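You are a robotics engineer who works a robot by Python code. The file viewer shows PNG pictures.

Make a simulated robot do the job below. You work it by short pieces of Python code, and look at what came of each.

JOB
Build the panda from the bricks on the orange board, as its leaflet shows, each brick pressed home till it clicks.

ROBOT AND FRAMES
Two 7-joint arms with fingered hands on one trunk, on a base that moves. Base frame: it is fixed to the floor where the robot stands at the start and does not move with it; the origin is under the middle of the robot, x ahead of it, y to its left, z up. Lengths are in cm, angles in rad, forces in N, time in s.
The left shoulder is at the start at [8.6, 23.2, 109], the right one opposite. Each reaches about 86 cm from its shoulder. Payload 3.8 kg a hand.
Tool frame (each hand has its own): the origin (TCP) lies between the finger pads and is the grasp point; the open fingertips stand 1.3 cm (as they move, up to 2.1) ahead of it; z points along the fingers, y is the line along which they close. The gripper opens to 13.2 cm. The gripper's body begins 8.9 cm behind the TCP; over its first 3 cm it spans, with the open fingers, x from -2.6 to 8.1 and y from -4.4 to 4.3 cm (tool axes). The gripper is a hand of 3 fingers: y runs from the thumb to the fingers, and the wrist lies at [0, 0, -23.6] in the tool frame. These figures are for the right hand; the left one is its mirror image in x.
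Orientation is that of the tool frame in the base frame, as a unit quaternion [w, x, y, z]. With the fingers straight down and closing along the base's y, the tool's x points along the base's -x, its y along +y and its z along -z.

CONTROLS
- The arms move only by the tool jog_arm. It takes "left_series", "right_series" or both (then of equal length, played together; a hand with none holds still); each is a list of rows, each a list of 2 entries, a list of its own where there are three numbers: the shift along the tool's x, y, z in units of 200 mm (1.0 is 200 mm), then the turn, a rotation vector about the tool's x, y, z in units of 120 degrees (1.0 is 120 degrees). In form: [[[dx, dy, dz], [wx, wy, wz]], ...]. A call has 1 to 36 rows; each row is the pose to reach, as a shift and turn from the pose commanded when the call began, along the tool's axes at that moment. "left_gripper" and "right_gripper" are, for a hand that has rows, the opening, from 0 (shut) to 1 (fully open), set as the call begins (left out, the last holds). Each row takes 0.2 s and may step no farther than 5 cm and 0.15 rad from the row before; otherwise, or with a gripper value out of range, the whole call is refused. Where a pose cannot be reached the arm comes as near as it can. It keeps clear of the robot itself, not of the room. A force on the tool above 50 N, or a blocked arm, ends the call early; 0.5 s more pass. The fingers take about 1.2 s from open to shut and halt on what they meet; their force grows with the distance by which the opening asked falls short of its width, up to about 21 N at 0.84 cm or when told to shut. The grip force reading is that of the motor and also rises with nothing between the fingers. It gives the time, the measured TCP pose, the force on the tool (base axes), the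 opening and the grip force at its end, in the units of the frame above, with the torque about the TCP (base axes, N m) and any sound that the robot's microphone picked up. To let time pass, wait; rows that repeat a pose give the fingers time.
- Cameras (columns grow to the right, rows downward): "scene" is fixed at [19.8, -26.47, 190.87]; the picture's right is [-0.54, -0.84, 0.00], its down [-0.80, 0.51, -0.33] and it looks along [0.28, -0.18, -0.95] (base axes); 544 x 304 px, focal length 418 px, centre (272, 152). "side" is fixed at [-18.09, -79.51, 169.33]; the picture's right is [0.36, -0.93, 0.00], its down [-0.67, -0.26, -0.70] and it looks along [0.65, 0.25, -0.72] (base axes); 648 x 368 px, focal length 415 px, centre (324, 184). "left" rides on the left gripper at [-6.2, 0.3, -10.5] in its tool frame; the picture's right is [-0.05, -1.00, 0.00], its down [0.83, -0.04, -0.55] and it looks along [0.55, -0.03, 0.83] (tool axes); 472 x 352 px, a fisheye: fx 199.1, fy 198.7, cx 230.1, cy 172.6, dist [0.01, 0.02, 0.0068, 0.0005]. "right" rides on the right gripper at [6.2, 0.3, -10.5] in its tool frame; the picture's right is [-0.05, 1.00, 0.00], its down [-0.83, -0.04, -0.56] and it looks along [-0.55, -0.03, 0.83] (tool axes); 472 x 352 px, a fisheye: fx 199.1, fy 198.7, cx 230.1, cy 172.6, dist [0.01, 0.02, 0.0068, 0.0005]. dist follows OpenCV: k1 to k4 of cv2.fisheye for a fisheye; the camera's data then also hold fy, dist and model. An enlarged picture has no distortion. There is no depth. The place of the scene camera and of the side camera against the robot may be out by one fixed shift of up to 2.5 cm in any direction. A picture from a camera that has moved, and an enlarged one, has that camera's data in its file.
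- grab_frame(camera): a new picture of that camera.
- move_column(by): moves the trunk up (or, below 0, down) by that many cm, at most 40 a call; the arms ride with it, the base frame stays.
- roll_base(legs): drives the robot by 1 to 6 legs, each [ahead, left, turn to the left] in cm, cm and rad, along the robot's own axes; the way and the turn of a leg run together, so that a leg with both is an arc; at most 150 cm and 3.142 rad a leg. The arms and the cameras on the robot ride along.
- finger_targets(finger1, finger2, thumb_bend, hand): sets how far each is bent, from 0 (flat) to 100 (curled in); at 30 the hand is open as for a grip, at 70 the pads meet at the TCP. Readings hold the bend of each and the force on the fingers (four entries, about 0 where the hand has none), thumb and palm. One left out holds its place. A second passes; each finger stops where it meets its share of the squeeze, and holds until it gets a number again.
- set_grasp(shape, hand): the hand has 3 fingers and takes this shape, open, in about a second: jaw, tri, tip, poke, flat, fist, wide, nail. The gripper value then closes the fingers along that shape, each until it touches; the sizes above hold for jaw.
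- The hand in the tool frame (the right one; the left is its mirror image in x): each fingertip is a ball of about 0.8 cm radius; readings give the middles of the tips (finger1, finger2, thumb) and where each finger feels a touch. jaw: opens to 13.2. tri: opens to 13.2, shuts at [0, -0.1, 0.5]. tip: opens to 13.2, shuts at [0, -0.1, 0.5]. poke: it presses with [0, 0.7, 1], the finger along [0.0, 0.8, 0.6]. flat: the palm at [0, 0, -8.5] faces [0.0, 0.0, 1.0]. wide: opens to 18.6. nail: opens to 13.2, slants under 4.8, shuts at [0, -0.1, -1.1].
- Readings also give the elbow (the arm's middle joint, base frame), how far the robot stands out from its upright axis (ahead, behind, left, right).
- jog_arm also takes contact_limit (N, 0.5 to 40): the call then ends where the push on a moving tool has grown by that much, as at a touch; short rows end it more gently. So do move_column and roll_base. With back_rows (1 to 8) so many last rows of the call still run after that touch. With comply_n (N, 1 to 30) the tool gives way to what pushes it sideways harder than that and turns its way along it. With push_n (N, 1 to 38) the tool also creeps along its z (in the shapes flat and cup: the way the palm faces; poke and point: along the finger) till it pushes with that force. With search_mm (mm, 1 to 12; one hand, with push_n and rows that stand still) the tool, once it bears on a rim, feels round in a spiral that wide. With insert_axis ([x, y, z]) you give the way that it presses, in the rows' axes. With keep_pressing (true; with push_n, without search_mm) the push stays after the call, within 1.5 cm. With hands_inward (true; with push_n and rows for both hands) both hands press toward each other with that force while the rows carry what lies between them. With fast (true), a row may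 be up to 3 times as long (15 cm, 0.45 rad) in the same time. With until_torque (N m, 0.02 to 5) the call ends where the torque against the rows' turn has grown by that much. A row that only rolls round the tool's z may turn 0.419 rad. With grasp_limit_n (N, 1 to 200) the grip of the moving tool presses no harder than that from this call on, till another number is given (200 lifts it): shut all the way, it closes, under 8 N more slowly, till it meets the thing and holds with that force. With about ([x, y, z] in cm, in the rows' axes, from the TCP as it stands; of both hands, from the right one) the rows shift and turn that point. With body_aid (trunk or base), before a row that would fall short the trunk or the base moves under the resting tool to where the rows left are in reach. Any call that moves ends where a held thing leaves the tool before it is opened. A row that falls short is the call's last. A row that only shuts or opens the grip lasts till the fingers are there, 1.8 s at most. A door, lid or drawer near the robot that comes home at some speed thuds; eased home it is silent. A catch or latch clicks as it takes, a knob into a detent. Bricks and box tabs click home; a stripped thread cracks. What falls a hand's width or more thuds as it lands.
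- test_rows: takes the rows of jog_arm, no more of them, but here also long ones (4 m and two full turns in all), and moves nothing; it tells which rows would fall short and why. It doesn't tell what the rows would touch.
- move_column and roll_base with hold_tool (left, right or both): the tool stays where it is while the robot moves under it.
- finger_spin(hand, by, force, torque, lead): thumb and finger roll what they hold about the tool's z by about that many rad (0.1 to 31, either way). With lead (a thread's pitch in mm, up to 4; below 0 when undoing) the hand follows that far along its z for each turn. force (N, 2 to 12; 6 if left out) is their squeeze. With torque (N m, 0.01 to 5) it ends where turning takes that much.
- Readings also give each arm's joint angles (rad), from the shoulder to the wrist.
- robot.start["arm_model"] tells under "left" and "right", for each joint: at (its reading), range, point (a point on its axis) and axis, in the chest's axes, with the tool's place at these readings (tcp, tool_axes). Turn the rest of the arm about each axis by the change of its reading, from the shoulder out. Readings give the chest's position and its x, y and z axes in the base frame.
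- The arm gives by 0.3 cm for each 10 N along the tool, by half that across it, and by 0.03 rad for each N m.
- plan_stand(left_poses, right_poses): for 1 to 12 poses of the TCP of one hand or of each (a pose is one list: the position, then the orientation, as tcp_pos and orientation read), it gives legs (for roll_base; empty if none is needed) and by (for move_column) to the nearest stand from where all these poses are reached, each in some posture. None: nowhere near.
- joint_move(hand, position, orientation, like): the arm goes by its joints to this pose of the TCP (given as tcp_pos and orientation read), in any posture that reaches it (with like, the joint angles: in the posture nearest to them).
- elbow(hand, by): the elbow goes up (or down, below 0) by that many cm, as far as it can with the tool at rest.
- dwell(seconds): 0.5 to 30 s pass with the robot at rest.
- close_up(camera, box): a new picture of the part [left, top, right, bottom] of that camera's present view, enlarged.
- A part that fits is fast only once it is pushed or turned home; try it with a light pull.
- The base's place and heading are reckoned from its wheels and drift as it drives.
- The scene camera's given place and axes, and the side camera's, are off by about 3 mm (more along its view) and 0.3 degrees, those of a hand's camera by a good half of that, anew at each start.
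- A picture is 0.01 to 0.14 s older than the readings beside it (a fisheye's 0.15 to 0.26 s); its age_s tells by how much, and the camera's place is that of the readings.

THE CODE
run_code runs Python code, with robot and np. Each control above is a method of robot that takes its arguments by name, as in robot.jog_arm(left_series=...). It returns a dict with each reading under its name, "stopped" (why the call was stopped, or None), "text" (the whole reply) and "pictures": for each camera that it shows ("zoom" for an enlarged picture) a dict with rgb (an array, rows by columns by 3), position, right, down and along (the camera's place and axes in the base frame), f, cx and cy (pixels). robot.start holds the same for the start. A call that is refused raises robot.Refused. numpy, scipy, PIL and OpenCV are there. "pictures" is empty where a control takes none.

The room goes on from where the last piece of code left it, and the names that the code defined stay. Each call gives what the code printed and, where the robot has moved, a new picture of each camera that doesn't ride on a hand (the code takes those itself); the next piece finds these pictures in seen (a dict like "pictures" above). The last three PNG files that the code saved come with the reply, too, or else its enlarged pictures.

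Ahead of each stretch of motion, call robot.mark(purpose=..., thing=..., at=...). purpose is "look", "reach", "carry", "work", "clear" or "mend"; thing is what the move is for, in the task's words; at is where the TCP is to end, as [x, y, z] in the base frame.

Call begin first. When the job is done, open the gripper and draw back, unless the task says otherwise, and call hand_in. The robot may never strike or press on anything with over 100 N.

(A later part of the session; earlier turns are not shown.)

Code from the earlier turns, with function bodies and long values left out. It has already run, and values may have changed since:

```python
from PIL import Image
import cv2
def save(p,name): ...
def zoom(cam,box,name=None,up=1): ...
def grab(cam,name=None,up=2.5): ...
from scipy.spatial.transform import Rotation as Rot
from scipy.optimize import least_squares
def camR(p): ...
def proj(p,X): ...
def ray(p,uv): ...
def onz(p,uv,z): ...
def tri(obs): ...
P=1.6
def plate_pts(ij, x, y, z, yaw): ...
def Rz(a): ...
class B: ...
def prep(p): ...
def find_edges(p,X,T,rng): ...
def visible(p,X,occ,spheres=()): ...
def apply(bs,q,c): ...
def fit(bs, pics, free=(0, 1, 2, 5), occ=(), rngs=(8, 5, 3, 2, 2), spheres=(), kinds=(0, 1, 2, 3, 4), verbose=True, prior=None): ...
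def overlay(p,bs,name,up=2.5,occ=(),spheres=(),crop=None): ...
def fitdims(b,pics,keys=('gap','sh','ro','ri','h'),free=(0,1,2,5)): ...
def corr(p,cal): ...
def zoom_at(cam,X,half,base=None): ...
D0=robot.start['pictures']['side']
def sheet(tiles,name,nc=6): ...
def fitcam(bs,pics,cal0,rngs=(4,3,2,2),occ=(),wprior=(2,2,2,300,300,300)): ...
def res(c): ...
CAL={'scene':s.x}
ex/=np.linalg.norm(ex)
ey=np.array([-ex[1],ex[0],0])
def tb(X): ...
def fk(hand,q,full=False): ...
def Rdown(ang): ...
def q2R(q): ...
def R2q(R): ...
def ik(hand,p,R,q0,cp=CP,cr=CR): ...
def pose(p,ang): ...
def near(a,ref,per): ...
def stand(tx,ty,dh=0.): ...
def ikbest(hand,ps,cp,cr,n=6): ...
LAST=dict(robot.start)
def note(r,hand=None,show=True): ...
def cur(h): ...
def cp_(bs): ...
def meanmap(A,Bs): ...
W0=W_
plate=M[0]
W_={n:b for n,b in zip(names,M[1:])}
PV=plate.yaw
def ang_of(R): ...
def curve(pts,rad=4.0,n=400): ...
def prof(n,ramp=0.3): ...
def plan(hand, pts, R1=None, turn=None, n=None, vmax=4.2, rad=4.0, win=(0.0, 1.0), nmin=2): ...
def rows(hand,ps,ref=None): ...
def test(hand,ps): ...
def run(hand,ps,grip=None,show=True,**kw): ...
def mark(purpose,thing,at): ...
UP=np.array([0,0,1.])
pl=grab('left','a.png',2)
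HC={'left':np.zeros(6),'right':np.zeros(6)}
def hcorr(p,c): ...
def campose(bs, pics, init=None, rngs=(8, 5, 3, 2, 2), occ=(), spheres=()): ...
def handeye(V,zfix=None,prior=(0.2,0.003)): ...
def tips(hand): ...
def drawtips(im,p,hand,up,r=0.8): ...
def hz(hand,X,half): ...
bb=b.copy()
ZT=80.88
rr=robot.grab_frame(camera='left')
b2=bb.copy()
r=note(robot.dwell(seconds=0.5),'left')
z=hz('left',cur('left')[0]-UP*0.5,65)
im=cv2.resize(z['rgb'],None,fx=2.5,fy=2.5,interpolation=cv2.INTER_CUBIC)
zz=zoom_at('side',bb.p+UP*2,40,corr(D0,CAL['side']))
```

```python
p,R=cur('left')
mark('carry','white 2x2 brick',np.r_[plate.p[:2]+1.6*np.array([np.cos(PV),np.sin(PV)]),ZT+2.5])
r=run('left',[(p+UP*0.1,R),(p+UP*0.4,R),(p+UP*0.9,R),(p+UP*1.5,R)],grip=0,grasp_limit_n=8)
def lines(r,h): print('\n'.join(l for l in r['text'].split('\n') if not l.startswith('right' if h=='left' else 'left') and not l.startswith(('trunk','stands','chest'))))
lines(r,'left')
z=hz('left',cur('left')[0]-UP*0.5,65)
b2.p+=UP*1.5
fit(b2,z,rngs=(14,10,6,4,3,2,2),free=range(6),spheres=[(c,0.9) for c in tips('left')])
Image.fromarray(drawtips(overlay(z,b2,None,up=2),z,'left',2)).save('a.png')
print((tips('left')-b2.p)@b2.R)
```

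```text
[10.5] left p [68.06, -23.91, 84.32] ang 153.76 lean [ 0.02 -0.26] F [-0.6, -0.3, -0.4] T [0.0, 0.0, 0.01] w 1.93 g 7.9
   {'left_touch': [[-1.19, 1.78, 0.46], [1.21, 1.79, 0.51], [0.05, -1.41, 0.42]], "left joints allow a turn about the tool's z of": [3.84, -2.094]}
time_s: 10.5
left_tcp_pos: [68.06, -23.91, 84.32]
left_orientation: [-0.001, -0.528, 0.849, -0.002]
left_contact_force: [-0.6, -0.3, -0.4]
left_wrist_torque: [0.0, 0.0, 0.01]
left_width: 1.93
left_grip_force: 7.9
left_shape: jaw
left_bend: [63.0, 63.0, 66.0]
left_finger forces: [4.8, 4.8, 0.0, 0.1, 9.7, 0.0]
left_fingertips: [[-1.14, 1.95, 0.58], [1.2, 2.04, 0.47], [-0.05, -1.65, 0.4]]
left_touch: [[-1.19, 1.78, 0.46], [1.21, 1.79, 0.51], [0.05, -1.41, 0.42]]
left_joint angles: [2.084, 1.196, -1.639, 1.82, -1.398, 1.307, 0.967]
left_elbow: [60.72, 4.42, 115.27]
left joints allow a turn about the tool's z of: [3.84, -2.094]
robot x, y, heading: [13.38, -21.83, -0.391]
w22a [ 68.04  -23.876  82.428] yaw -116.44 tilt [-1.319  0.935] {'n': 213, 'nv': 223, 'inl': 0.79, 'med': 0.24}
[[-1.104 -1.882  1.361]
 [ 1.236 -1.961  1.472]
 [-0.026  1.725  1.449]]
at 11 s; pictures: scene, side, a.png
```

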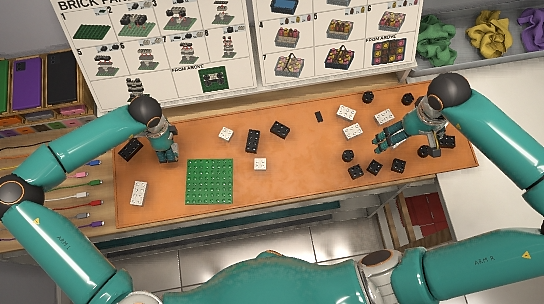

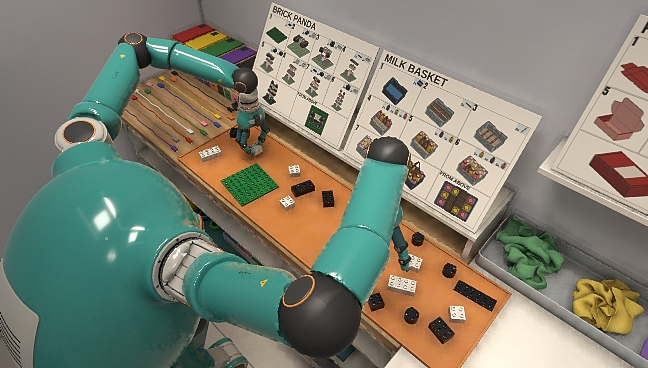

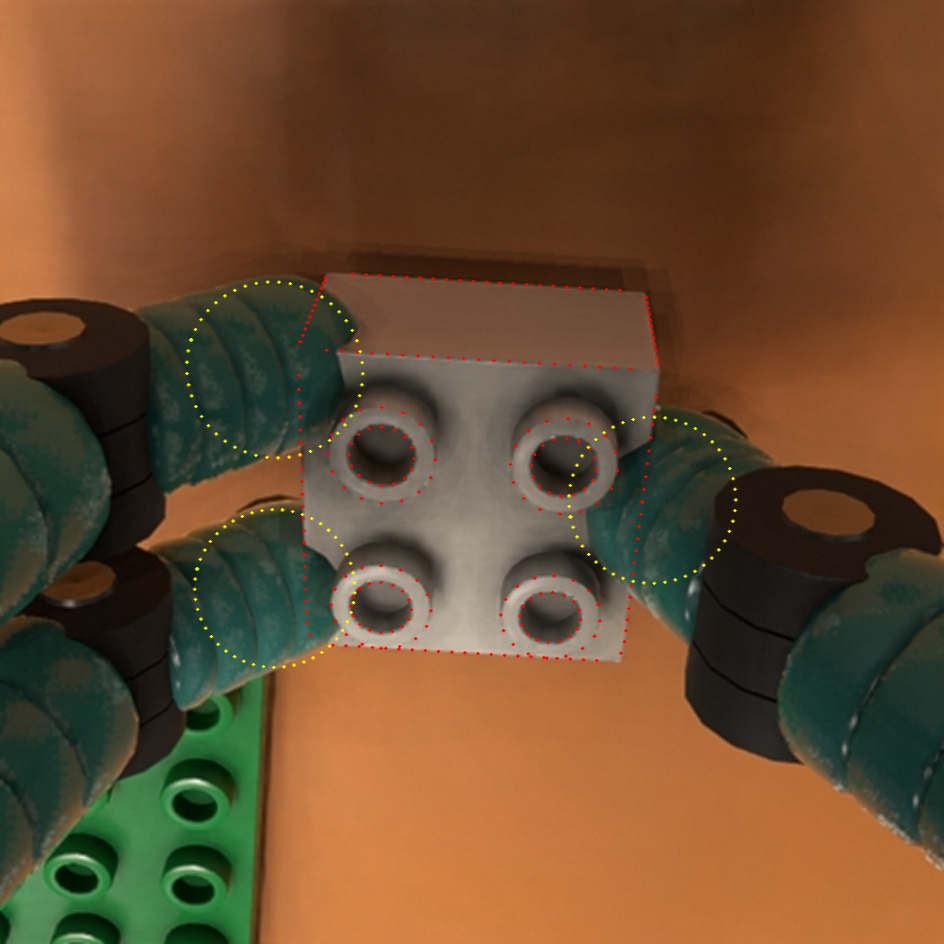

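```python
plate.p=np.array([55.4,-28.2,80.88]);plate.R=Rz(np.radians(-31.0))
def fing(hand):
    # spheres that stand for the fingers, to mask what they hide
    p,R=cur(hand);T=np.array(LAST[hand+'_fingertips']);out=[]
    for t in T:
        s=np.sign(t[1]);
        for dy,dz,r in((0,0,0.95),(0.7,-0.6,1.0),(1.5,-1.2,1.25),(2.2,-2.2,1.2),(2.8,-3.2,1.25),(3.2,-4.3,1.4),(3.0,-5.8,1.4),(2.6,-7.2,1.4)):
            out.append((p+R@(t+[0,s*dy,dz]),r))
    return out
zp_=hz('left',plate.p+UP,60)
fit(plate,zp_,rngs=(10,6,4,3,2,2),spheres=fing('left'),occ=[b2]);overlay(zp_,plate,'a.png',up=2,spheres=fing('left'),occ=[b2])
def slot(c0,c1,r0,r1,z):
    # middle of the bottom of a brick on columns c0..c1 and rows r0..r1, z over the plate's top; plate x = v, plate y = -u
    return plate.p+plate.R@np.array([((r0+r1)/2-3.5)*P,-((c0+c1)/2-3.5)*P,plate.h+z])
def tool_for(hand,held,Pt,Rt,tilt=1.0):
    # tool pose that takes the held brick to (Pt,Rt)
    p,R=cur(hand);D=Rt@held.R.T
    if tilt!=1.0:
        dy=near(np.arctan2(Rt[1,0],Rt[0,0])-held.yaw,0,2*np.pi);E=Rot.from_matrix(D@Rz(dy).T).as_rotvec();D=Rot.from_rotvec(E*tilt).as_matrix()@Rz(dy)
    return Pt+D@(p-held.p),D@R
def Rt_for(held,want_ang,hand,per=np.pi/2):
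    # brick's end orientation so that the tool heads about want_ang
    d=want_ang-ang_of(cur(hand)[1]);y=near(plate.yaw,held.yaw+d,per);return plate.R@Rz(y-plate.yaw)
held=b2
Rt=Rt_for(held,plate.yaw+np.pi,'left');Pt=slot(3,4,4,5,0)
pt,R1=tool_for('left',held,Pt+UP*1.2,Rt)
ps=plan('left',[cur('left')[0]+UP*2.2,pt+UP*2.0,pt],R1,vmax=3.0,rad=3)
rel=(cur('left')[1].T@(held.p-cur('left')[0]),cur('left')[1].T@held.R);print(rel[0],len(ps))
r=run('left',ps)
def predict(hand,held,rel):
    p,R=cur(hand);held.p=p+R@rel[0];held.R=R@rel[1]
predict('left',held,rel)
z=hz('left',cur('left')[0]-UP*1,65)
fit(held,z,rngs=(6,4,3,2,2),free=range(6),spheres=fing('left')[::8])
z2=hz('left',plate.p,100)
fit(plate,[z,z2],rngs=(10,6,4,3,2,2),spheres=fing('left'),occ=[held],free=range(6))
overlay(z2,[plate,held],'b.png',up=2.4,spheres=fing('left'))
Pt=slot(3,4,4,5,0);print('offset (v,-u,z)',(held.p-Pt)@plate.R,'dyaw',np.degrees(near(held.yaw-plate.yaw,0,np.pi/2)),'tilt',np.degrees(plate.R.T@held.R[:,2])[:2])
print(cur('left')[1].T@(held.p-cur('left')[0]))
```

```text
plate [ 55.336 -28.165  80.961] yaw -31.40 tilt [0. 0.] {'n': 781, 'nv': 860, 'inl': 0.76, 'med': 0.3}
[-0.029  0.038  1.892] 7
[12.3] left p [56.73, -29.04, 84.54] ang 149.08 lean [-1.23  1.01] F [0.8, -0.7, -0.5] T [-0.01, -0.03, -0.02] w 1.97 g 7.8
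   {'left_touch': [[-1.18, 1.77, 0.56], [1.26, 1.76, 0.55], [-0.02, -1.41, 0.36]], "left joints allow a turn about the tool's z of": [4.189, -1.745]}
w22a [ 56.747 -28.871  82.703] yaw -121.01 tilt [-0.354 -0.161] {'n': 213, 'nv': 223, 'inl': 0.82, 'med': 0.23}
plate [ 55.35  -28.088  80.52 ] yaw -31.42 tilt [0.07  0.028] {'n': 2111, 'nv': 2234, 'inl': 0.83, 'med': 0.28}
offset (v,-u,z) [-0.001  0.058  1.584] dyaw 0.41070919183429494 tilt [-0.263 -0.383]
[-0.147  0.022  1.839]
at 12 s; pictures: scene, side, a.png, b.png
```

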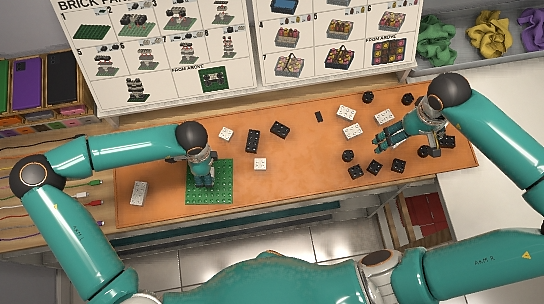

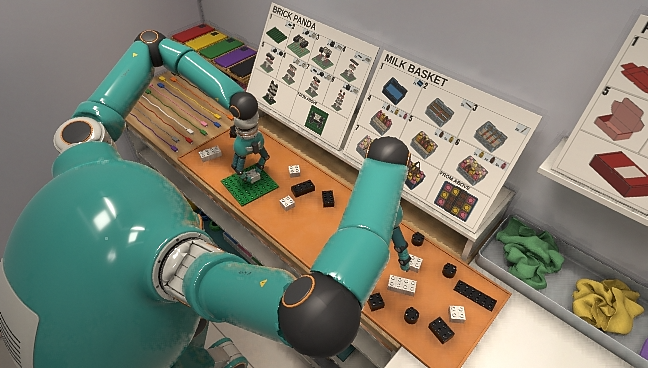

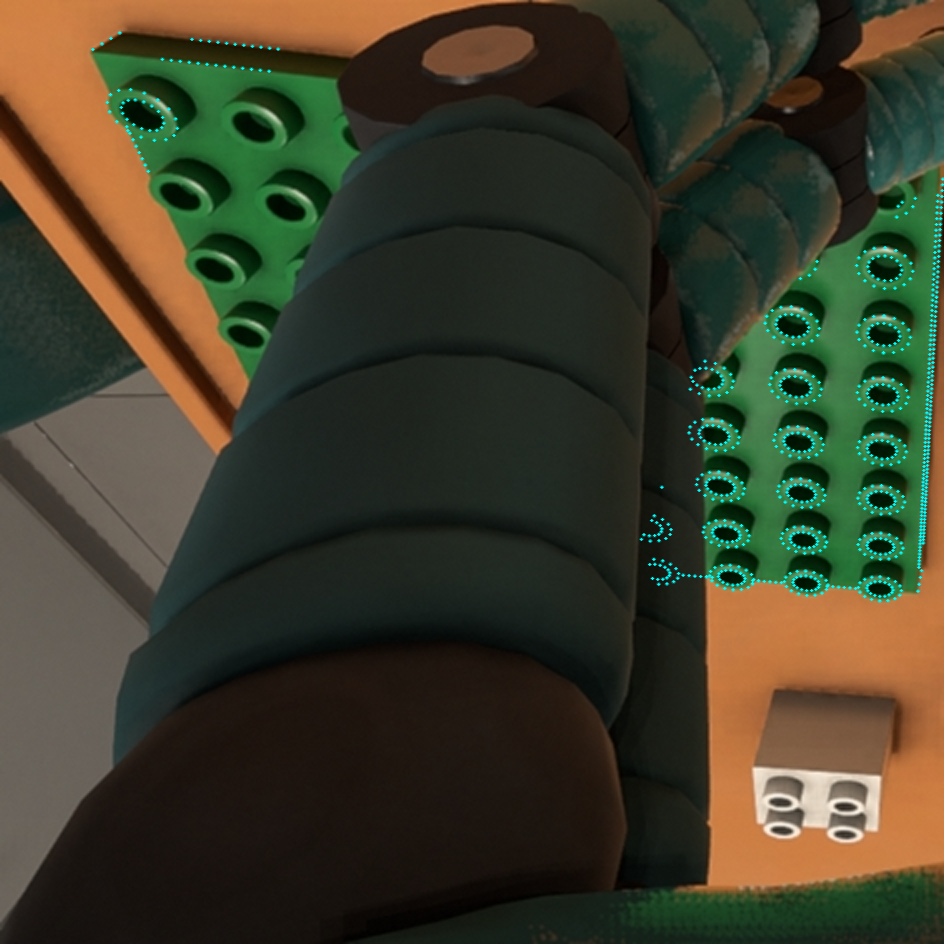

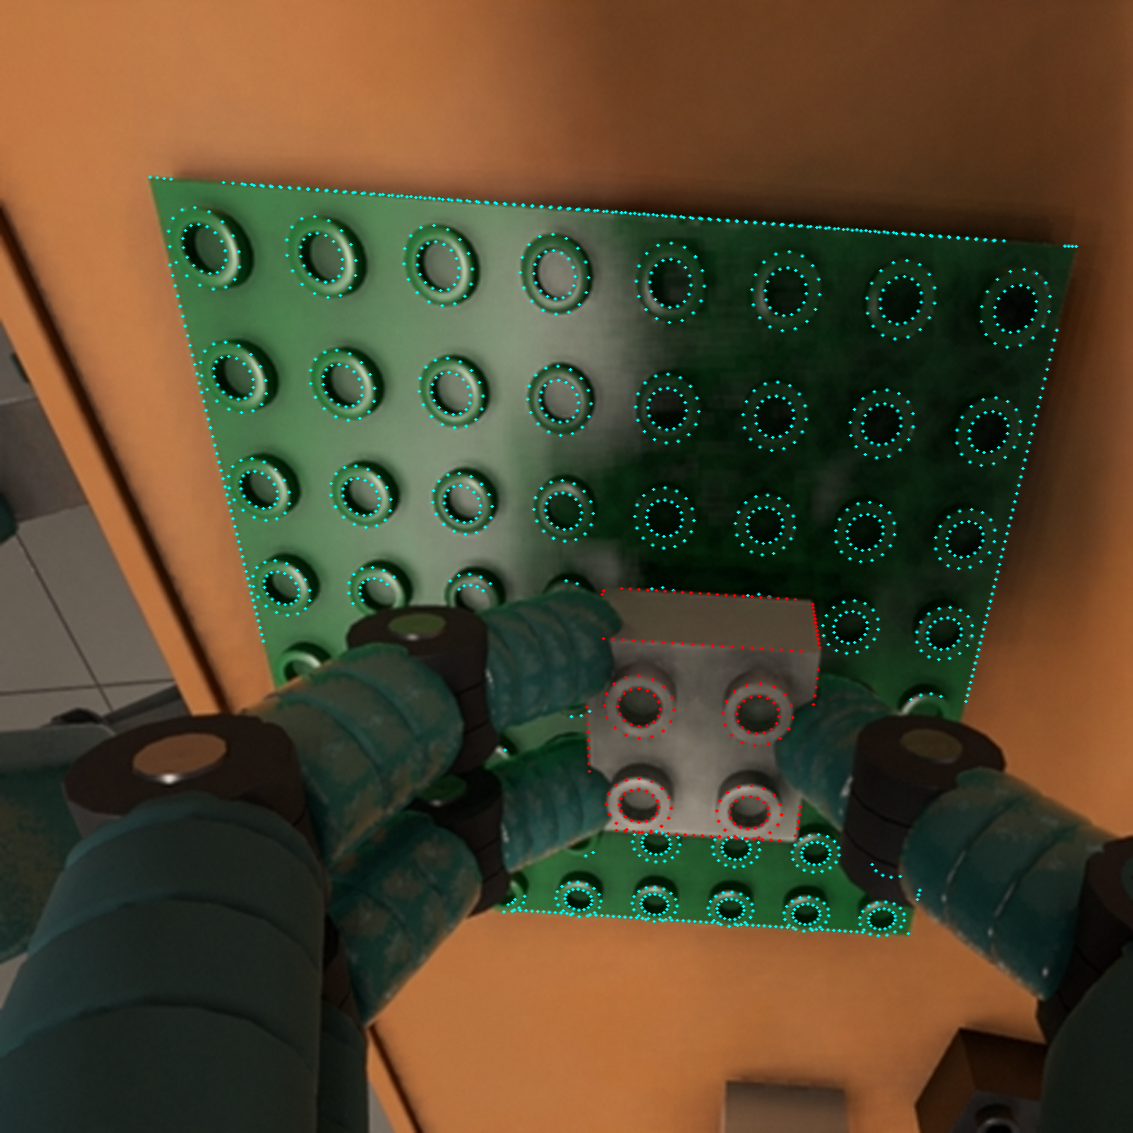

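```python
print(z['position'],z['age_s'],z2['position'],z2['age_s'])
rr=robot.grab_frame(camera='left');print(rr.keys());q=rr['pictures']['left'];print(q['position'],q['age_s'],hcorr(q,HC['left'])['position'])
p,R=cur('left');print(R.T@(q['position']-p))
for k in range(2):
    z=hz('left',cur('left')[0]-UP*1,65);z2=hz('left',plate.p,100);print(z['position'],z['age_s'],z2['position'])
    fit(held,z,rngs=(6,4,3,2,2),free=range(6),spheres=fing('left')[::8])
    fit(plate,[z,z2],rngs=(10,6,4,3,2,2),spheres=fing('left'),occ=[held],free=range(6))
    Pt=slot(3,4,4,5,0);print('offset (v,-u,z)',(held.p-Pt)@plate.R,'dyaw',np.degrees(near(held.yaw-plate.yaw,0,np.pi/2)),'tilt',np.degrees(plate.R.T@held.R[:,2])[:2])
print(robot.test_rows(left_series=[[[0,0,0],[0,0,0]]]))
```

```text
[ 60.144 -23.736  95.313] 0.213 [ 60.144 -23.736  95.313] 0.213
dict_keys(['stopped', 'text', 'taken', 'pictures'])
[ 59.83 -23.72  95.12] 0.213 [ 60.144 -23.736  95.313]
[ -6.2     0.366 -10.548]
[ 60.144 -23.736  95.313] 0.213 [ 60.144 -23.736  95.313]
w22a [ 56.747 -28.87   82.703] yaw -121.02 tilt [-0.347 -0.175] {'n': 212, 'nv': 223, 'inl': 0.8, 'med': 0.23}
plate [ 55.346 -28.09   80.519] yaw -31.41 tilt [0.084 0.024] {'n': 2112, 'nv': 2235, 'inl': 0.82, 'med': 0.28}
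offset (v,-u,z) [-0.     0.062  1.587] dyaw 0.39553796505044025 tilt [-0.264 -0.395]
[ 60.144 -23.736  95.313] 0.213 [ 60.144 -23.736  95.313]
w22a [ 56.747 -28.87   82.703] yaw -121.01 tilt [-0.349 -0.171] {'n': 213, 'nv': 223, 'inl': 0.81, 'med': 0.22}
plate [ 55.347 -28.09   80.519] yaw -31.41 tilt [0.081 0.021] {'n': 2113, 'nv': 2235, 'inl': 0.82, 'med': 0.27}
offset (v,-u,z) [-0.     0.061  1.585] dyaw 0.40502696248742376 tilt [-0.268 -0.388]
{'stopped': None, 'text': 'every row is in reach\nleft fingertips at the last pose, as now bent (base frame): [[55.6, -26.8, 84.1], [54.4, -28.9, 84.2], [58.3, -29.8, 84.2]]', 'every row is in reach': '', 'left fingertips at the last pose, as now bent (base frame)': [[55.6, -26.8, 84.1], [54.4, -28.9, 84.2], [58.3, -29.8, 84.2]], 'pictures': {}}
at 12 s; pictures: scene, side, 130_zoom.png, 132_zoom.png, 134_zoom.png
```

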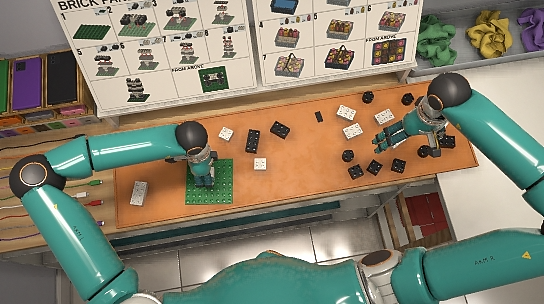

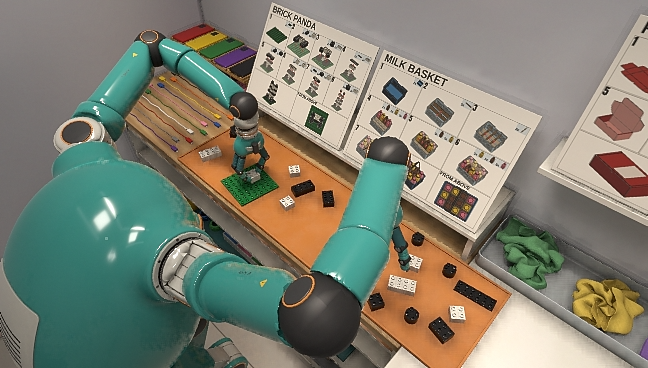

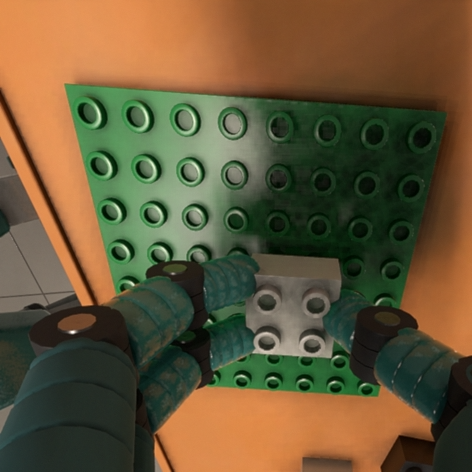

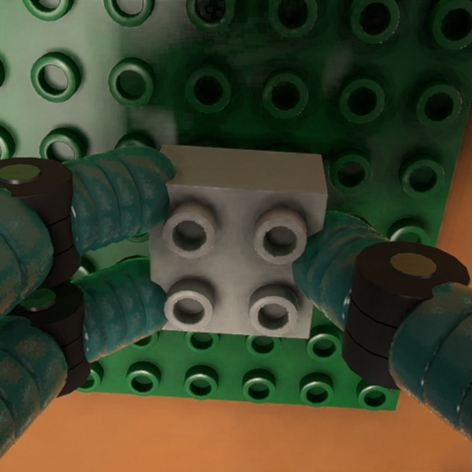

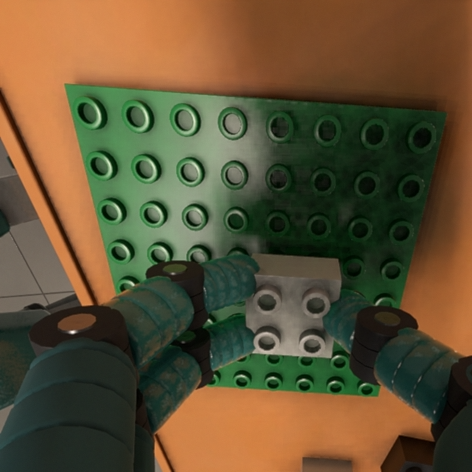

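```python
Rt=Rt_for(held,plate.yaw+np.pi,'left');Pt=slot(3,4,4,5,0)
pt,R1=tool_for('left',held,Pt+plate.R[:,2]*0.9,Rt)
mark('work','white 2x2 brick',pt-UP*0.6)
r=run('left',plan('left',[pt],R1,n=2))
def press(hand,n=20,search=2,**kw):
    p,R=cur(hand)
    r=robot.jog_arm(**{hand+'_series':[[[0,0,0],[0,0,0]]]*2},push_n=n,search_mm=search,insert_axis=(R.T@-UP).tolist(),**kw)
    note(r,hand,False);lines(r,hand);print('moved',cur(hand)[0]-p);return r
r=press('left',20,2,grasp_limit_n=16)
predict('left',held,rel)
z=hz('left',cur('left')[0]-UP*1,65);z2=hz('left',plate.p,110)
fit(held,z,rngs=(6,4,3,2,2),free=range(6),spheres=fing('left')[::8])
plate.p[2]=80.85
fit(plate,[z,z2],rngs=(10,6,4,3,2,2),spheres=fing('left'),occ=[held],free=range(6))
overlay(z,[plate,held],'b.png',up=2.4,spheres=fing('left'))
Pt=slot(3,4,4,5,0);print('offset (v,-u,z)',(held.p-Pt)@plate.R,'dyaw',np.degrees(near(held.yaw-plate.yaw,0,np.pi/2)),'tilt',np.degrees(plate.R.T@held.R[:,2])[:2])
print(cur('left')[1].T@(held.p-cur('left')[0]))
zz=zoom_at('side',Pt+UP*1,40,corr(D0,CAL['side']));Image.fromarray(cv2.resize(zz['rgb'],None,fx=2,fy=2,interpolation=cv2.INTER_CUBIC)).save('c.png')
```

```text
[13.0] left p [56.85, -29.03, 83.96] ang 148.56 lean [-1.42  0.65] F [-0.4, 0.2, -0.1] T [-0.02, -0.01, 0.06] w 1.97 g 7.7
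   {'left_touch': [[-1.21, 1.87, 0.62], [1.18, 1.74, 0.54], [0.0, -1.41, 0.45]], "left joints allow a turn about the tool's z of": [4.189, -1.745]}
time_s: 30.1
left_tcp_pos: [56.83, -28.95, 83.12]
left_orientation: [-0.01, -0.467, 0.884, 0.02]
left_contact_force: [-3.4, 0.2, 3.8]
left_mean force: [-1.35, 0.84, 5.7]
left_wrist_torque: [0.02, -0.07, 0.03]
left_width: 2.06
left_grip_force: 16.6
left_shape: jaw
left_bend: [62.0, 62.0, 65.0]
left_finger forces: [8.7, 8.1, 0.0, 0.1, 15.9, 0.0]
left_fingertips: [[-1.15, 2.16, 0.59], [1.2, 2.19, 0.67], [-0.12, -1.63, 0.29]]
left_touch: [[-1.03, 1.98, 0.5], [1.19, 2.02, 0.48], [0.01, -1.19, 0.37]]
left_joint angles: [2.112, 1.026, -1.623, 2.035, -1.424, 1.297, 1.215]
left_elbow: [62.03, -1.19, 114.9]
left joints allow a turn about the tool's z of: [4.189, -1.745]
the left tool went since the first touch: [-0.02, 0.15, -0.33]
robot x, y, heading: [13.38, -21.83, -0.391]
moved [-0.02  0.08 -0.84]
w22a [ 56.633 -28.814  81.17 ] yaw -125.91 tilt [-0.015 -2.874] {'n': 143, 'nv': 221, 'inl': 0.44, 'med': 0.37}
plate [ 55.469 -27.851  80.88 ] yaw -33.44 tilt [-0.372 -0.141] {'n': 1824, 'nv': 2449, 'inl': 0.4, 'med': 0.65}
offset (v,-u,z) [-0.098 -0.16  -0.316] dyaw -2.472026247129679 tilt [ 1.804 -2.084]
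[0.    0.152 1.959]
at 30 s; pictures: scene, side, b.png, c.png
```

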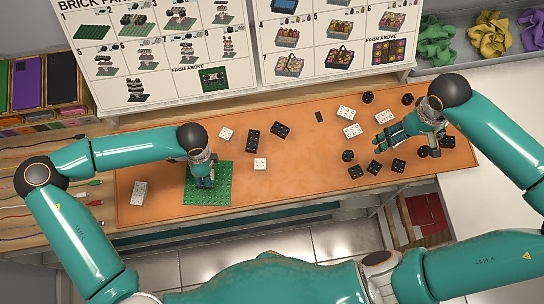

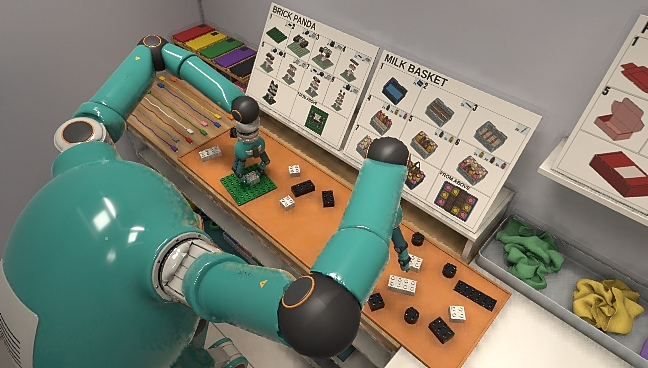

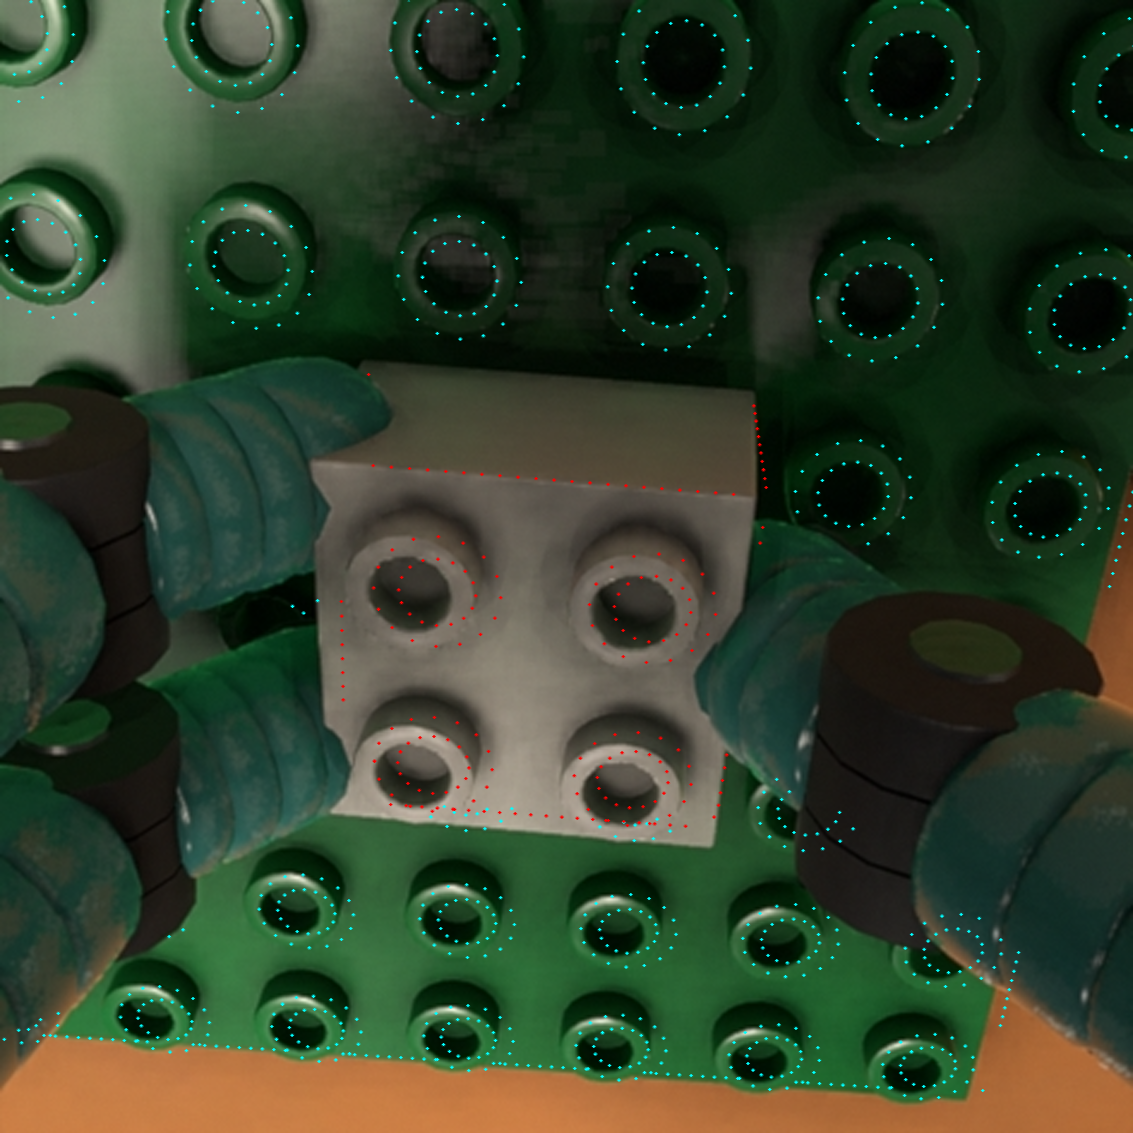

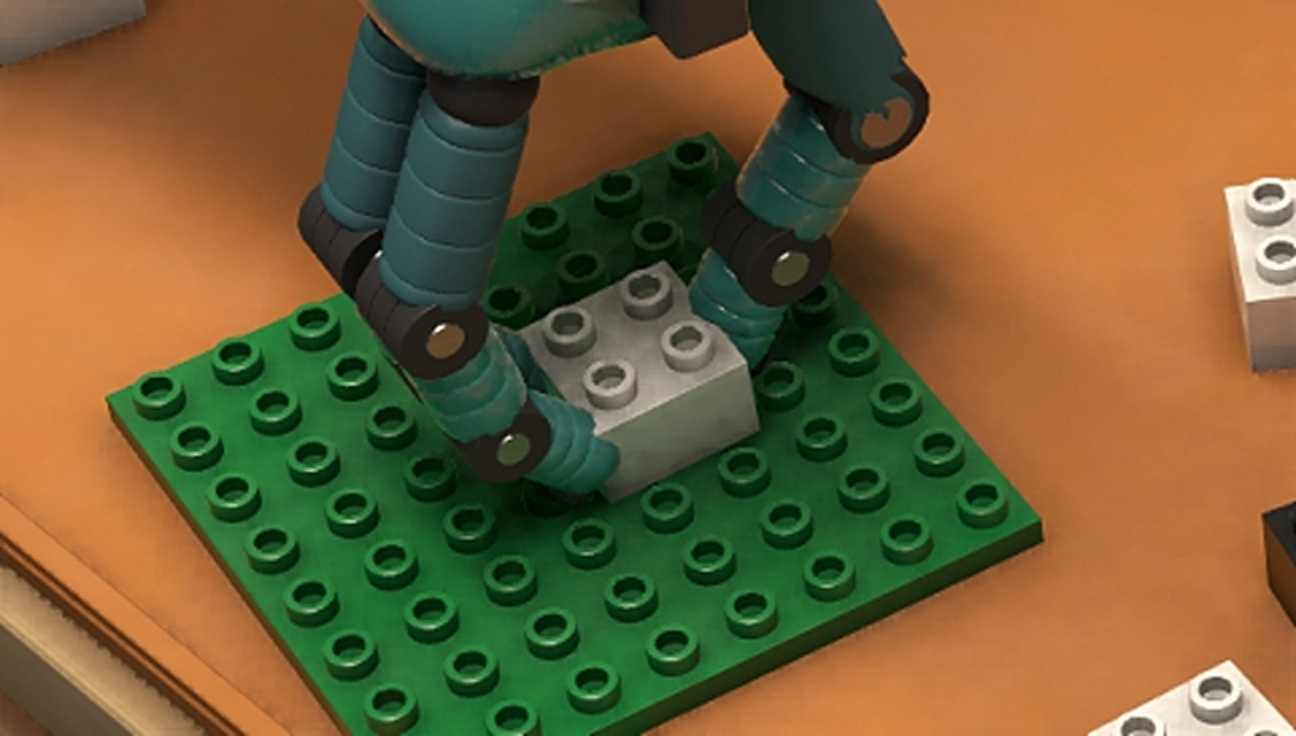

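```python
def gfit(bs,pics,sig=(0.3,0.3,0.15,0.05),N=14,free=(0,1,2,5),seed=0,**kw):
    # several starts, keep the best
    if isinstance(bs,B): bs=[bs]
    rs=np.random.RandomState(seed);best=None
    for k in range(N):
        c=cp_(bs)
        if k:
            q=np.zeros(6);q[[0,1,2,5]]=rs.randn(4)*sig;apply(c,q,np.mean([b.p for b in c],0))
        try: o=fit(c,pics,free=[f for f in free if f in(0,1,2,5)],rngs=(14,9,6,4),verbose=False,**kw);o=fit(c,pics,free=free,rngs=(3,2),verbose=False,**kw)
        except Exception as e: continue
        if best is None or o['inl']>best[0]['inl']: best=(o,c)
        if o['inl']>0.76: break
    for b,c in zip(bs,best[1]): b.p=c.p;b.R=c.R
    return fit(bs,pics,free=free,rngs=(2,2),**kw)
held.p=held.p+UP*0.4
gfit(held,z,free=range(6),spheres=fing('left')[::8])
gfit(plate,[z2],spheres=fing('left'),occ=[held],free=range(6),N=6)
fit(plate,[z,z2],spheres=fing('left'),occ=[held],free=range(6),rngs=(3,2,2))
overlay(z,[plate,held],'b.png',up=2.4,spheres=fing('left'))
Pt=slot(3,4,4,5,0);print('offset (v,-u,z)',(held.p-Pt)@plate.R,'dyaw',np.degrees(near(held.yaw-plate.yaw,0,np.pi/2)),'tilt',np.degrees(plate.R.T@held.R[:,2])[:2])
print(cur('left')[1].T@(held.p-cur('left')[0]))
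print((tips('left')-held.p)@held.R)
```

```text
w22a [ 56.757 -28.686  81.662] yaw -124.31 tilt [-2.416  0.066] {'n': 226, 'nv': 249, 'inl': 0.73, 'med': 0.25}
plate [ 55.441 -27.766  80.925] yaw -34.39 tilt [-0.061  0.034] {'n': 1507, 'nv': 1586, 'inl': 0.85, 'med': 0.23}
plate [ 55.437 -27.766  80.927] yaw -34.40 tilt [0.043 0.072] {'n': 2264, 'nv': 2414, 'inl': 0.81, 'med': 0.27}
offset (v,-u,z) [ 0.008 -0.015  0.134] dyaw 0.09893048181627419 tilt [-2.026 -1.394]
[-0.176  0.144  1.466]
[[-0.995 -1.94   1.013]
 [ 1.356 -1.974  0.987]
 [ 0.032  1.863  1.031]]
at 30 s; pictures: b.png
```

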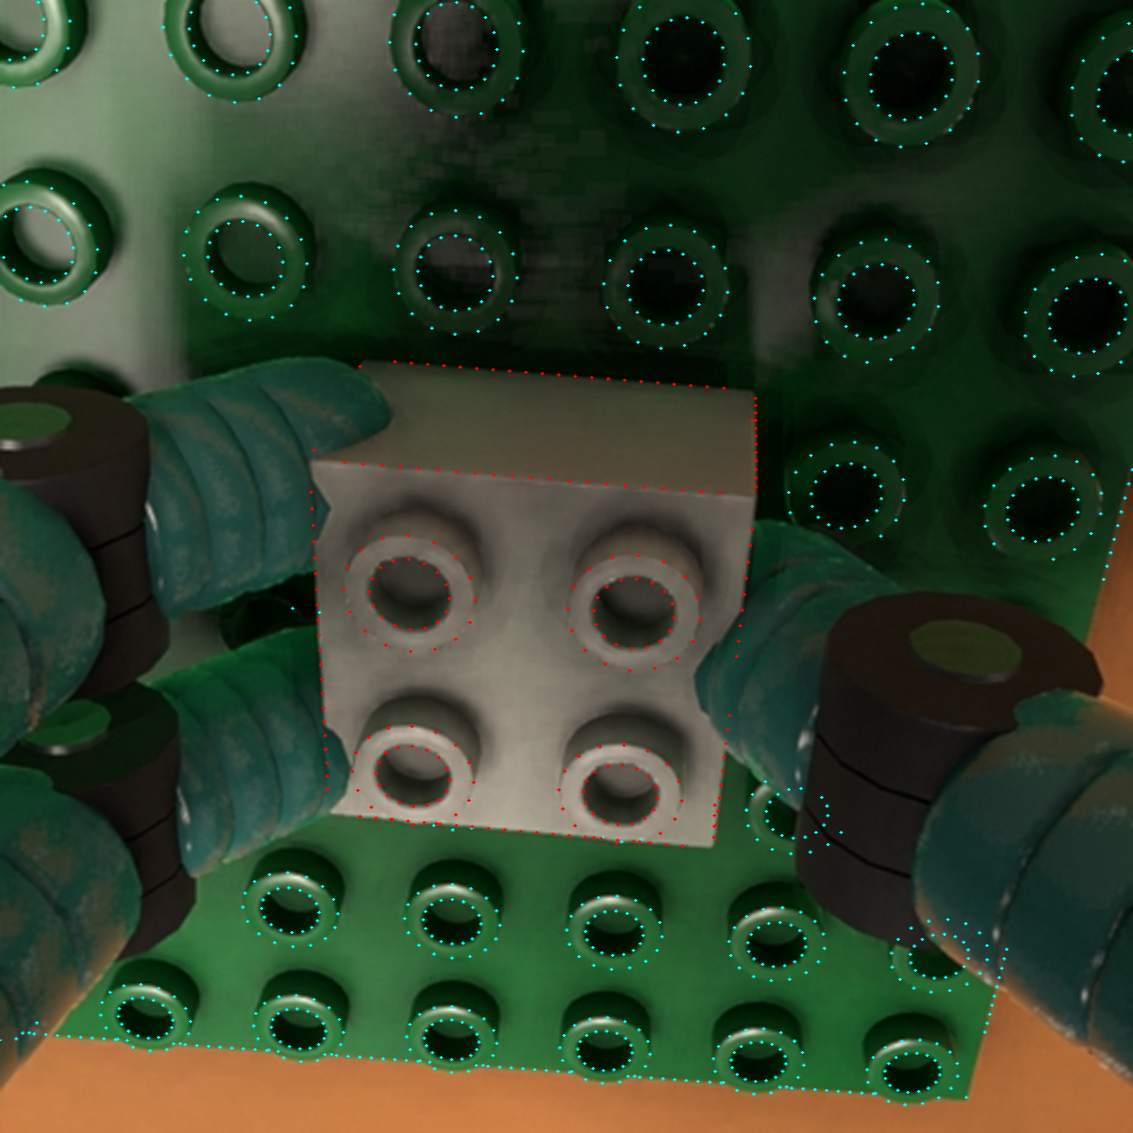

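```python
p,R=cur('left');Rv=Rdown(ang_of(R))
top=Pt+UP*(0.13+1.92+0.43+1.3+0.45)
mark('work','white 2x2 brick',top-UP*0.6)
ps=[(p,R),(p,R)]+plan('left',[np.r_[p[:2],top[2]-0.5],top],Rv,n=4)
r=run('left',ps,grip=4.2/13.2)
def push(hand,n,nrows=5,grip=None,**kw):
    p,R=cur(hand);a={hand+'_series':[[[0,0,0],[0,0,0]]]*nrows}
    if grip is not None: a[hand+'_gripper']=grip
    r=robot.jog_arm(**a,push_n=n,**kw)
    note(r,hand,False);lines(r,hand);print('moved',cur(hand)[0]-p);return r
r=push('left',14,6,grip=0.3/13.2)
```

```text
[32.3] left p [56.75, -28.54, 85.49] ang 145.69 lean [-0.05  0.1 ] F [0.3, 0.1, 0.2] T [-0.03, -0.02, 0.01] w 4.3 g 0.0
   {"left joints allow a turn about the tool's z of": [4.189, -1.745]}
time_s: 35.5
left_tcp_pos: [56.95, -28.64, 84.58]
left_orientation: [0.002, -0.466, 0.885, -0.003]
left_contact_force: [0.4, -0.9, 12.3]
left_mean force: [1.37, -0.21, 8.22]
left_wrist_torque: [0.01, 0.02, -0.01]
left_width: 0.29
left_grip_force: 0.6
left_shape: jaw
left_bend: [72.0, 72.0, 71.0]
left_finger forces: [4.4, 4.8, 0.0, 0.0, 3.8, 0.0]
left_fingertips: [[-1.28, 0.44, 0.25], [1.22, 0.5, 0.32], [0.08, -0.8, 0.29]]
left_touch: [[-0.71, 0.83, 0.91], [0.97, 0.7, 0.84], [0.03, -0.97, 1.29]]
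left_joint angles: [2.133, 1.063, -1.6, 2.089, -1.449, 1.304, 1.244]
left_elbow: [61.56, -0.15, 115.61]
left joints allow a turn about the tool's z of: [4.189, -1.745]
robot x, y, heading: [13.38, -21.83, -0.391]
heard: click
moved [ 0.2  -0.1  -0.91]
at 36 s; pictures: scene, side
```

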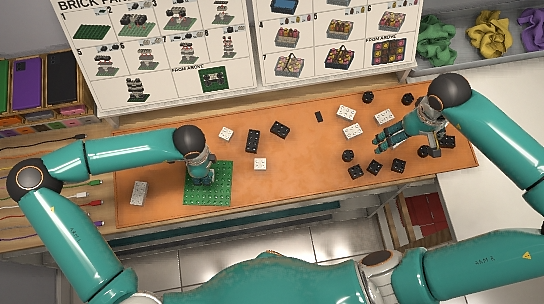

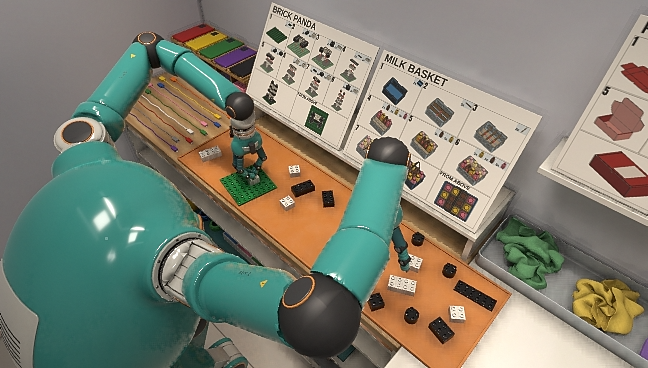

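```python
BUILT=[]
def add_built(b,c0,c1,r0,r1,z):
    n=b.copy();n.nx=r1-r0+1;n.ny=c1-c0+1;BUILT.append((n,(c0,c1,r0,r1,z)))
def struct():
    out=[plate.copy()]
    for n,s in BUILT:
        m=n.copy();m.p=slot(*s);m.R=plate.R.copy();out.append(m)
    return out
add_built(held,3,4,4,5,0);del W_['w22a']
# finger joints in the tool frame from the picture at 5 cm opening
cam=dict(pl,position=np.array([-6.2,0.3,-10.5]),right=np.array([-0.05,-1,0.]),down=np.array([0.83,-0.04,-0.55]),along=np.array([0.55,-0.03,0.83]));cam=hcorr(cam,HC['left'])
def onx(uv,x): d=ray(cam,np.array(uv)/2.);return cam['position']+d*(x-cam['position'][0])/d[0]
print('thumb joints',onx((602,328),-1.0),onx((703,397),-1.15),'finger joints',onx((287,271),-2.2),onx((203,334),-2.35))
zA=zoom('scene',[80,95,170,145],'a.png',2.4);zB=zoom('side',[205,70,313,131],'b.png',2)
```

```text
thumb joints [-1.    -4.268 -1.443] [-1.15  -5.899 -4.617] finger joints [-2.2    4.581 -1.082] [-2.35   5.131 -4.636]
at 36 s; pictures: a.png, b.png
```

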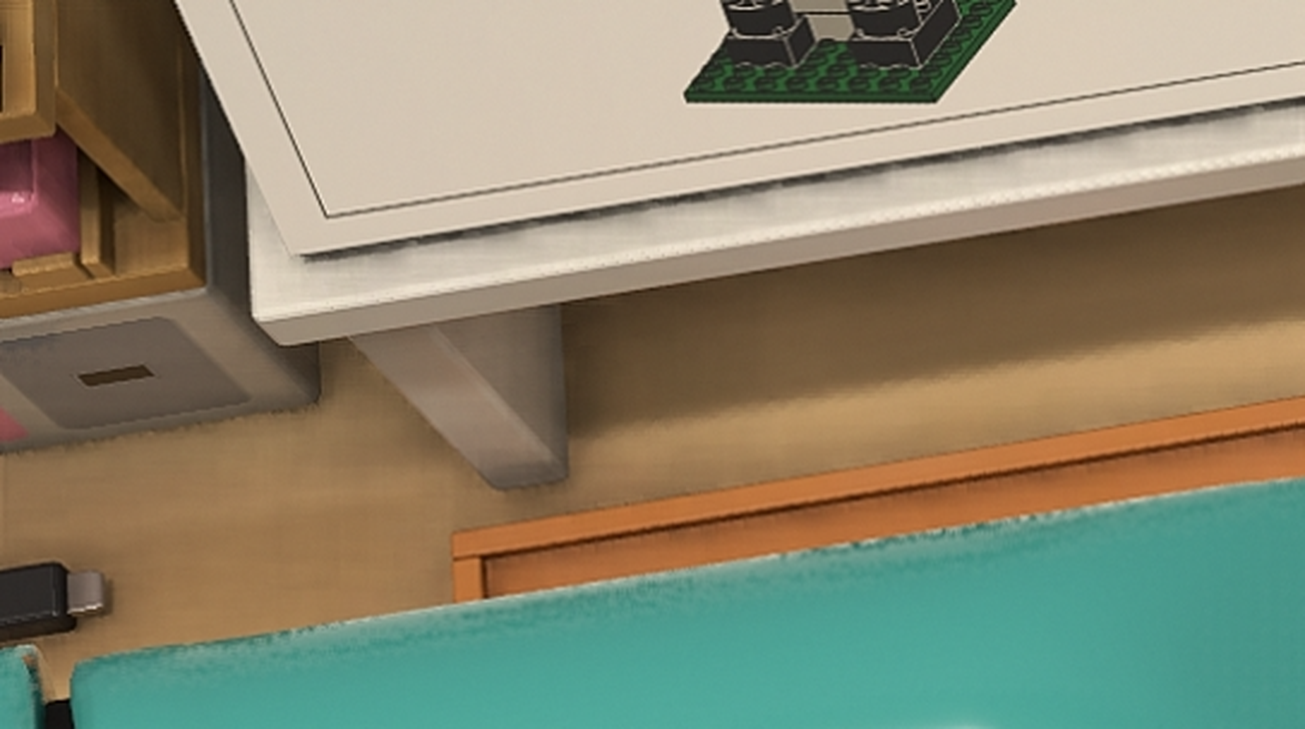

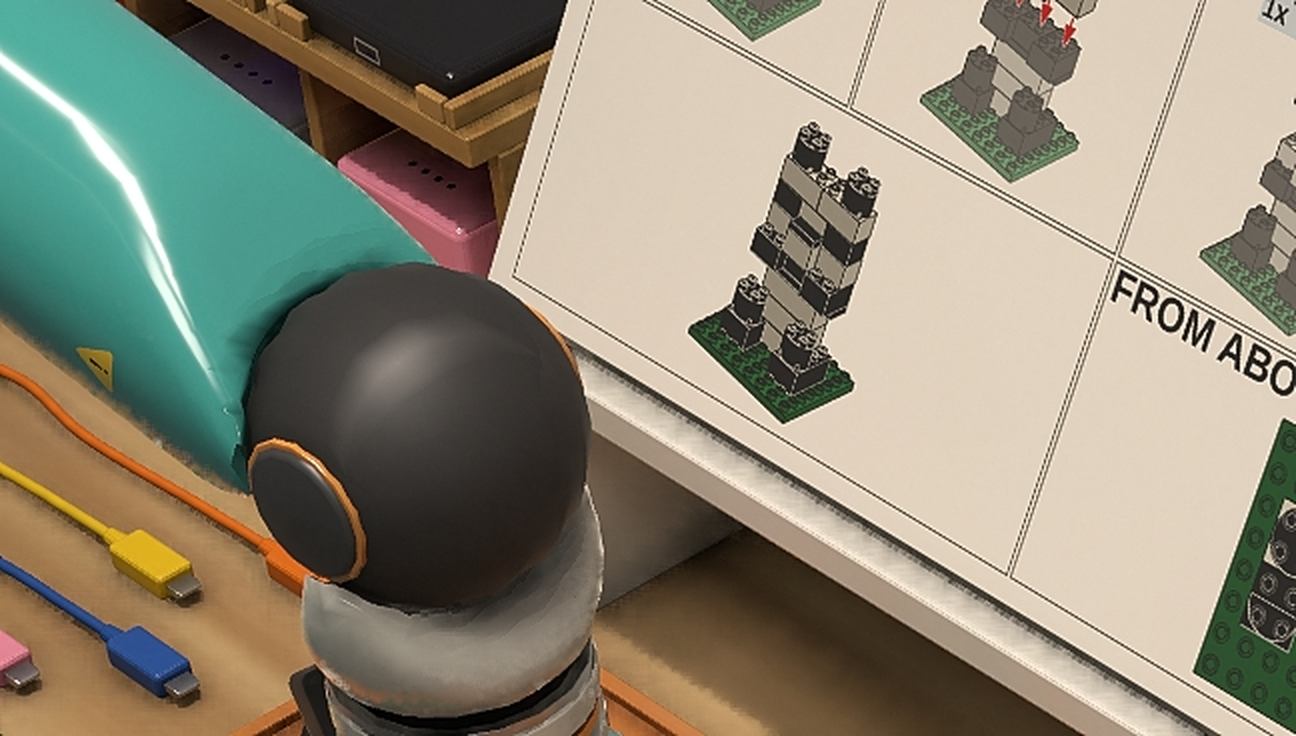

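```python
A=corr(zA,CAL['scene']);Bp=corr(zB,CAL['side'])
print('leg',[tb(onz(A,np.array(u)/2.4,80.4)) for u in((495,488),(566,478))])
# the lip is a line along the board: intersect the two cameras' planes
def lip(uA,uB):
    def res(x):
        out=[]
        for p,u,s in((A,uA,2.4),(Bp,uB,2.)):
            d=ray(p,np.array(u)/s);o=tb(p['position']);dd=np.array([d@ex,d@ey,d[2]]);t=(x[1]-o[2])/dd[2];out.append(o[1]+t*dd[1]-x[0])
        return out
    return least_squares(res,[28,91]).x
print('top front edge (y,z)',lip((800,236),(800,525)),'bottom front edge',lip((800,263),(800,560)),'leaflet foot',lip((800,178),(800,473)))
print(tb(W0['k24a'].p),tb(W0['r2'].p),tb(W0['r3'].p),tb(W0['t12'].p))
```

```text
leg [array([ 0.469, 29.285, 80.4  ]), array([ 1.881, 29.254, 80.4  ])]
top front edge (y,z) [28.042 91.36 ] bottom front edge [28.288 89.832] leaflet foot [28.594 92.522]
[ 5.332 21.306 81.   ] [74.706 25.392 81.   ] [85.909 22.745 81.   ] [59.504 22.132 81.   ]
at 36 s; pictures: none, as the robot has not moved
```

```python
def ease(ps,hand):
    # soften the very end, so that the picture after it is taken at rest
    a=ps[-2] if len(ps)>1 else cur(hand);b=ps[-1]
    m=(a[0]+0.93*(b[0]-a[0]),a[1]@Rot.from_rotvec(0.93*Rot.from_matrix(a[1].T@b[1]).as_rotvec()).as_matrix())
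    return ps[:-1]+[m,b]
def grasp_pose(b,ang,per,dx=0.,h=1.88,base=0.):
    a=near(b.yaw+base,ang,per);R=Rdown(a)
    return np.r_[b.p[:2],b.p[2]+h]+R[:,0]*dx+R[:,1]*0.05,R
def look_at(hand,b,free=(0,1,2,5),name='a.png',half=75,others=True):
    z=hz(hand,b.p+UP,half);old=b.copy()
    o=gfit(b,z,free=free,spheres=fing(hand),sig=(0.3,0.3,0.15,0.03))
    print('   moved from map',b.p-old.p,np.degrees(near(b.yaw-old.yaw,0,2*np.pi)).round(2))
    if name: Image.fromarray(drawtips(overlay(z,b,None,up=2,spheres=fing(hand)),z,hand,2)).save(name)
    return o
# bring the map to what the left hand saw last
for n in W_: W_[n].p=W_[n].p+[0.1,-0.45,ZT-W_[n].p[2]]
b=W_['k24b'];g,Rg=grasp_pose(b,np.radians(48),np.pi,1.3,base=np.pi/2)
p,R=cur('left')
ps=ease(plan('left',[p+UP*4.5,g+UP*6.5,g+UP*3.6],Rg,rad=4,win=(0.08,0.95)),'left')
print(len(ps),test('left',ps))
mark('reach','black 2x4 brick',g)
r=run('left',ps,grip=4.7/13.2);print(r['left_joint angles'])
look_at('left',b)
grab('left','b.png',2);
```

```text
18 every row is in reach
left fingertips at the last pose, as now bent (base frame): [[58.9, -43.5, 85.6], [57.1, -41.9, 85.6], [57.2, -43.7, 85.6]]
[39.2] left p [57.58, -43.19, 85.88] ang 48.53 lean [-0.32  0.12] F [0.6, -0.5, -0.1] T [0.01, -0.03, 0.0] w 4.64 g 0.0
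   {"left joints allow a turn about the tool's z of": [2.443, -4.189]}
[2.107, 0.627, -1.452, 1.566, -1.429, 1.454, -0.518]
k24b [ 58.631 -44.436  80.685] yaw -41.61 tilt [0. 0.] {'n': 425, 'nv': 430, 'inl': 0.72, 'med': 0.41}
   moved from map [-0.09  -0.298 -0.195] -0.17
at 39 s; pictures: scene, side, a.png, b.png
```

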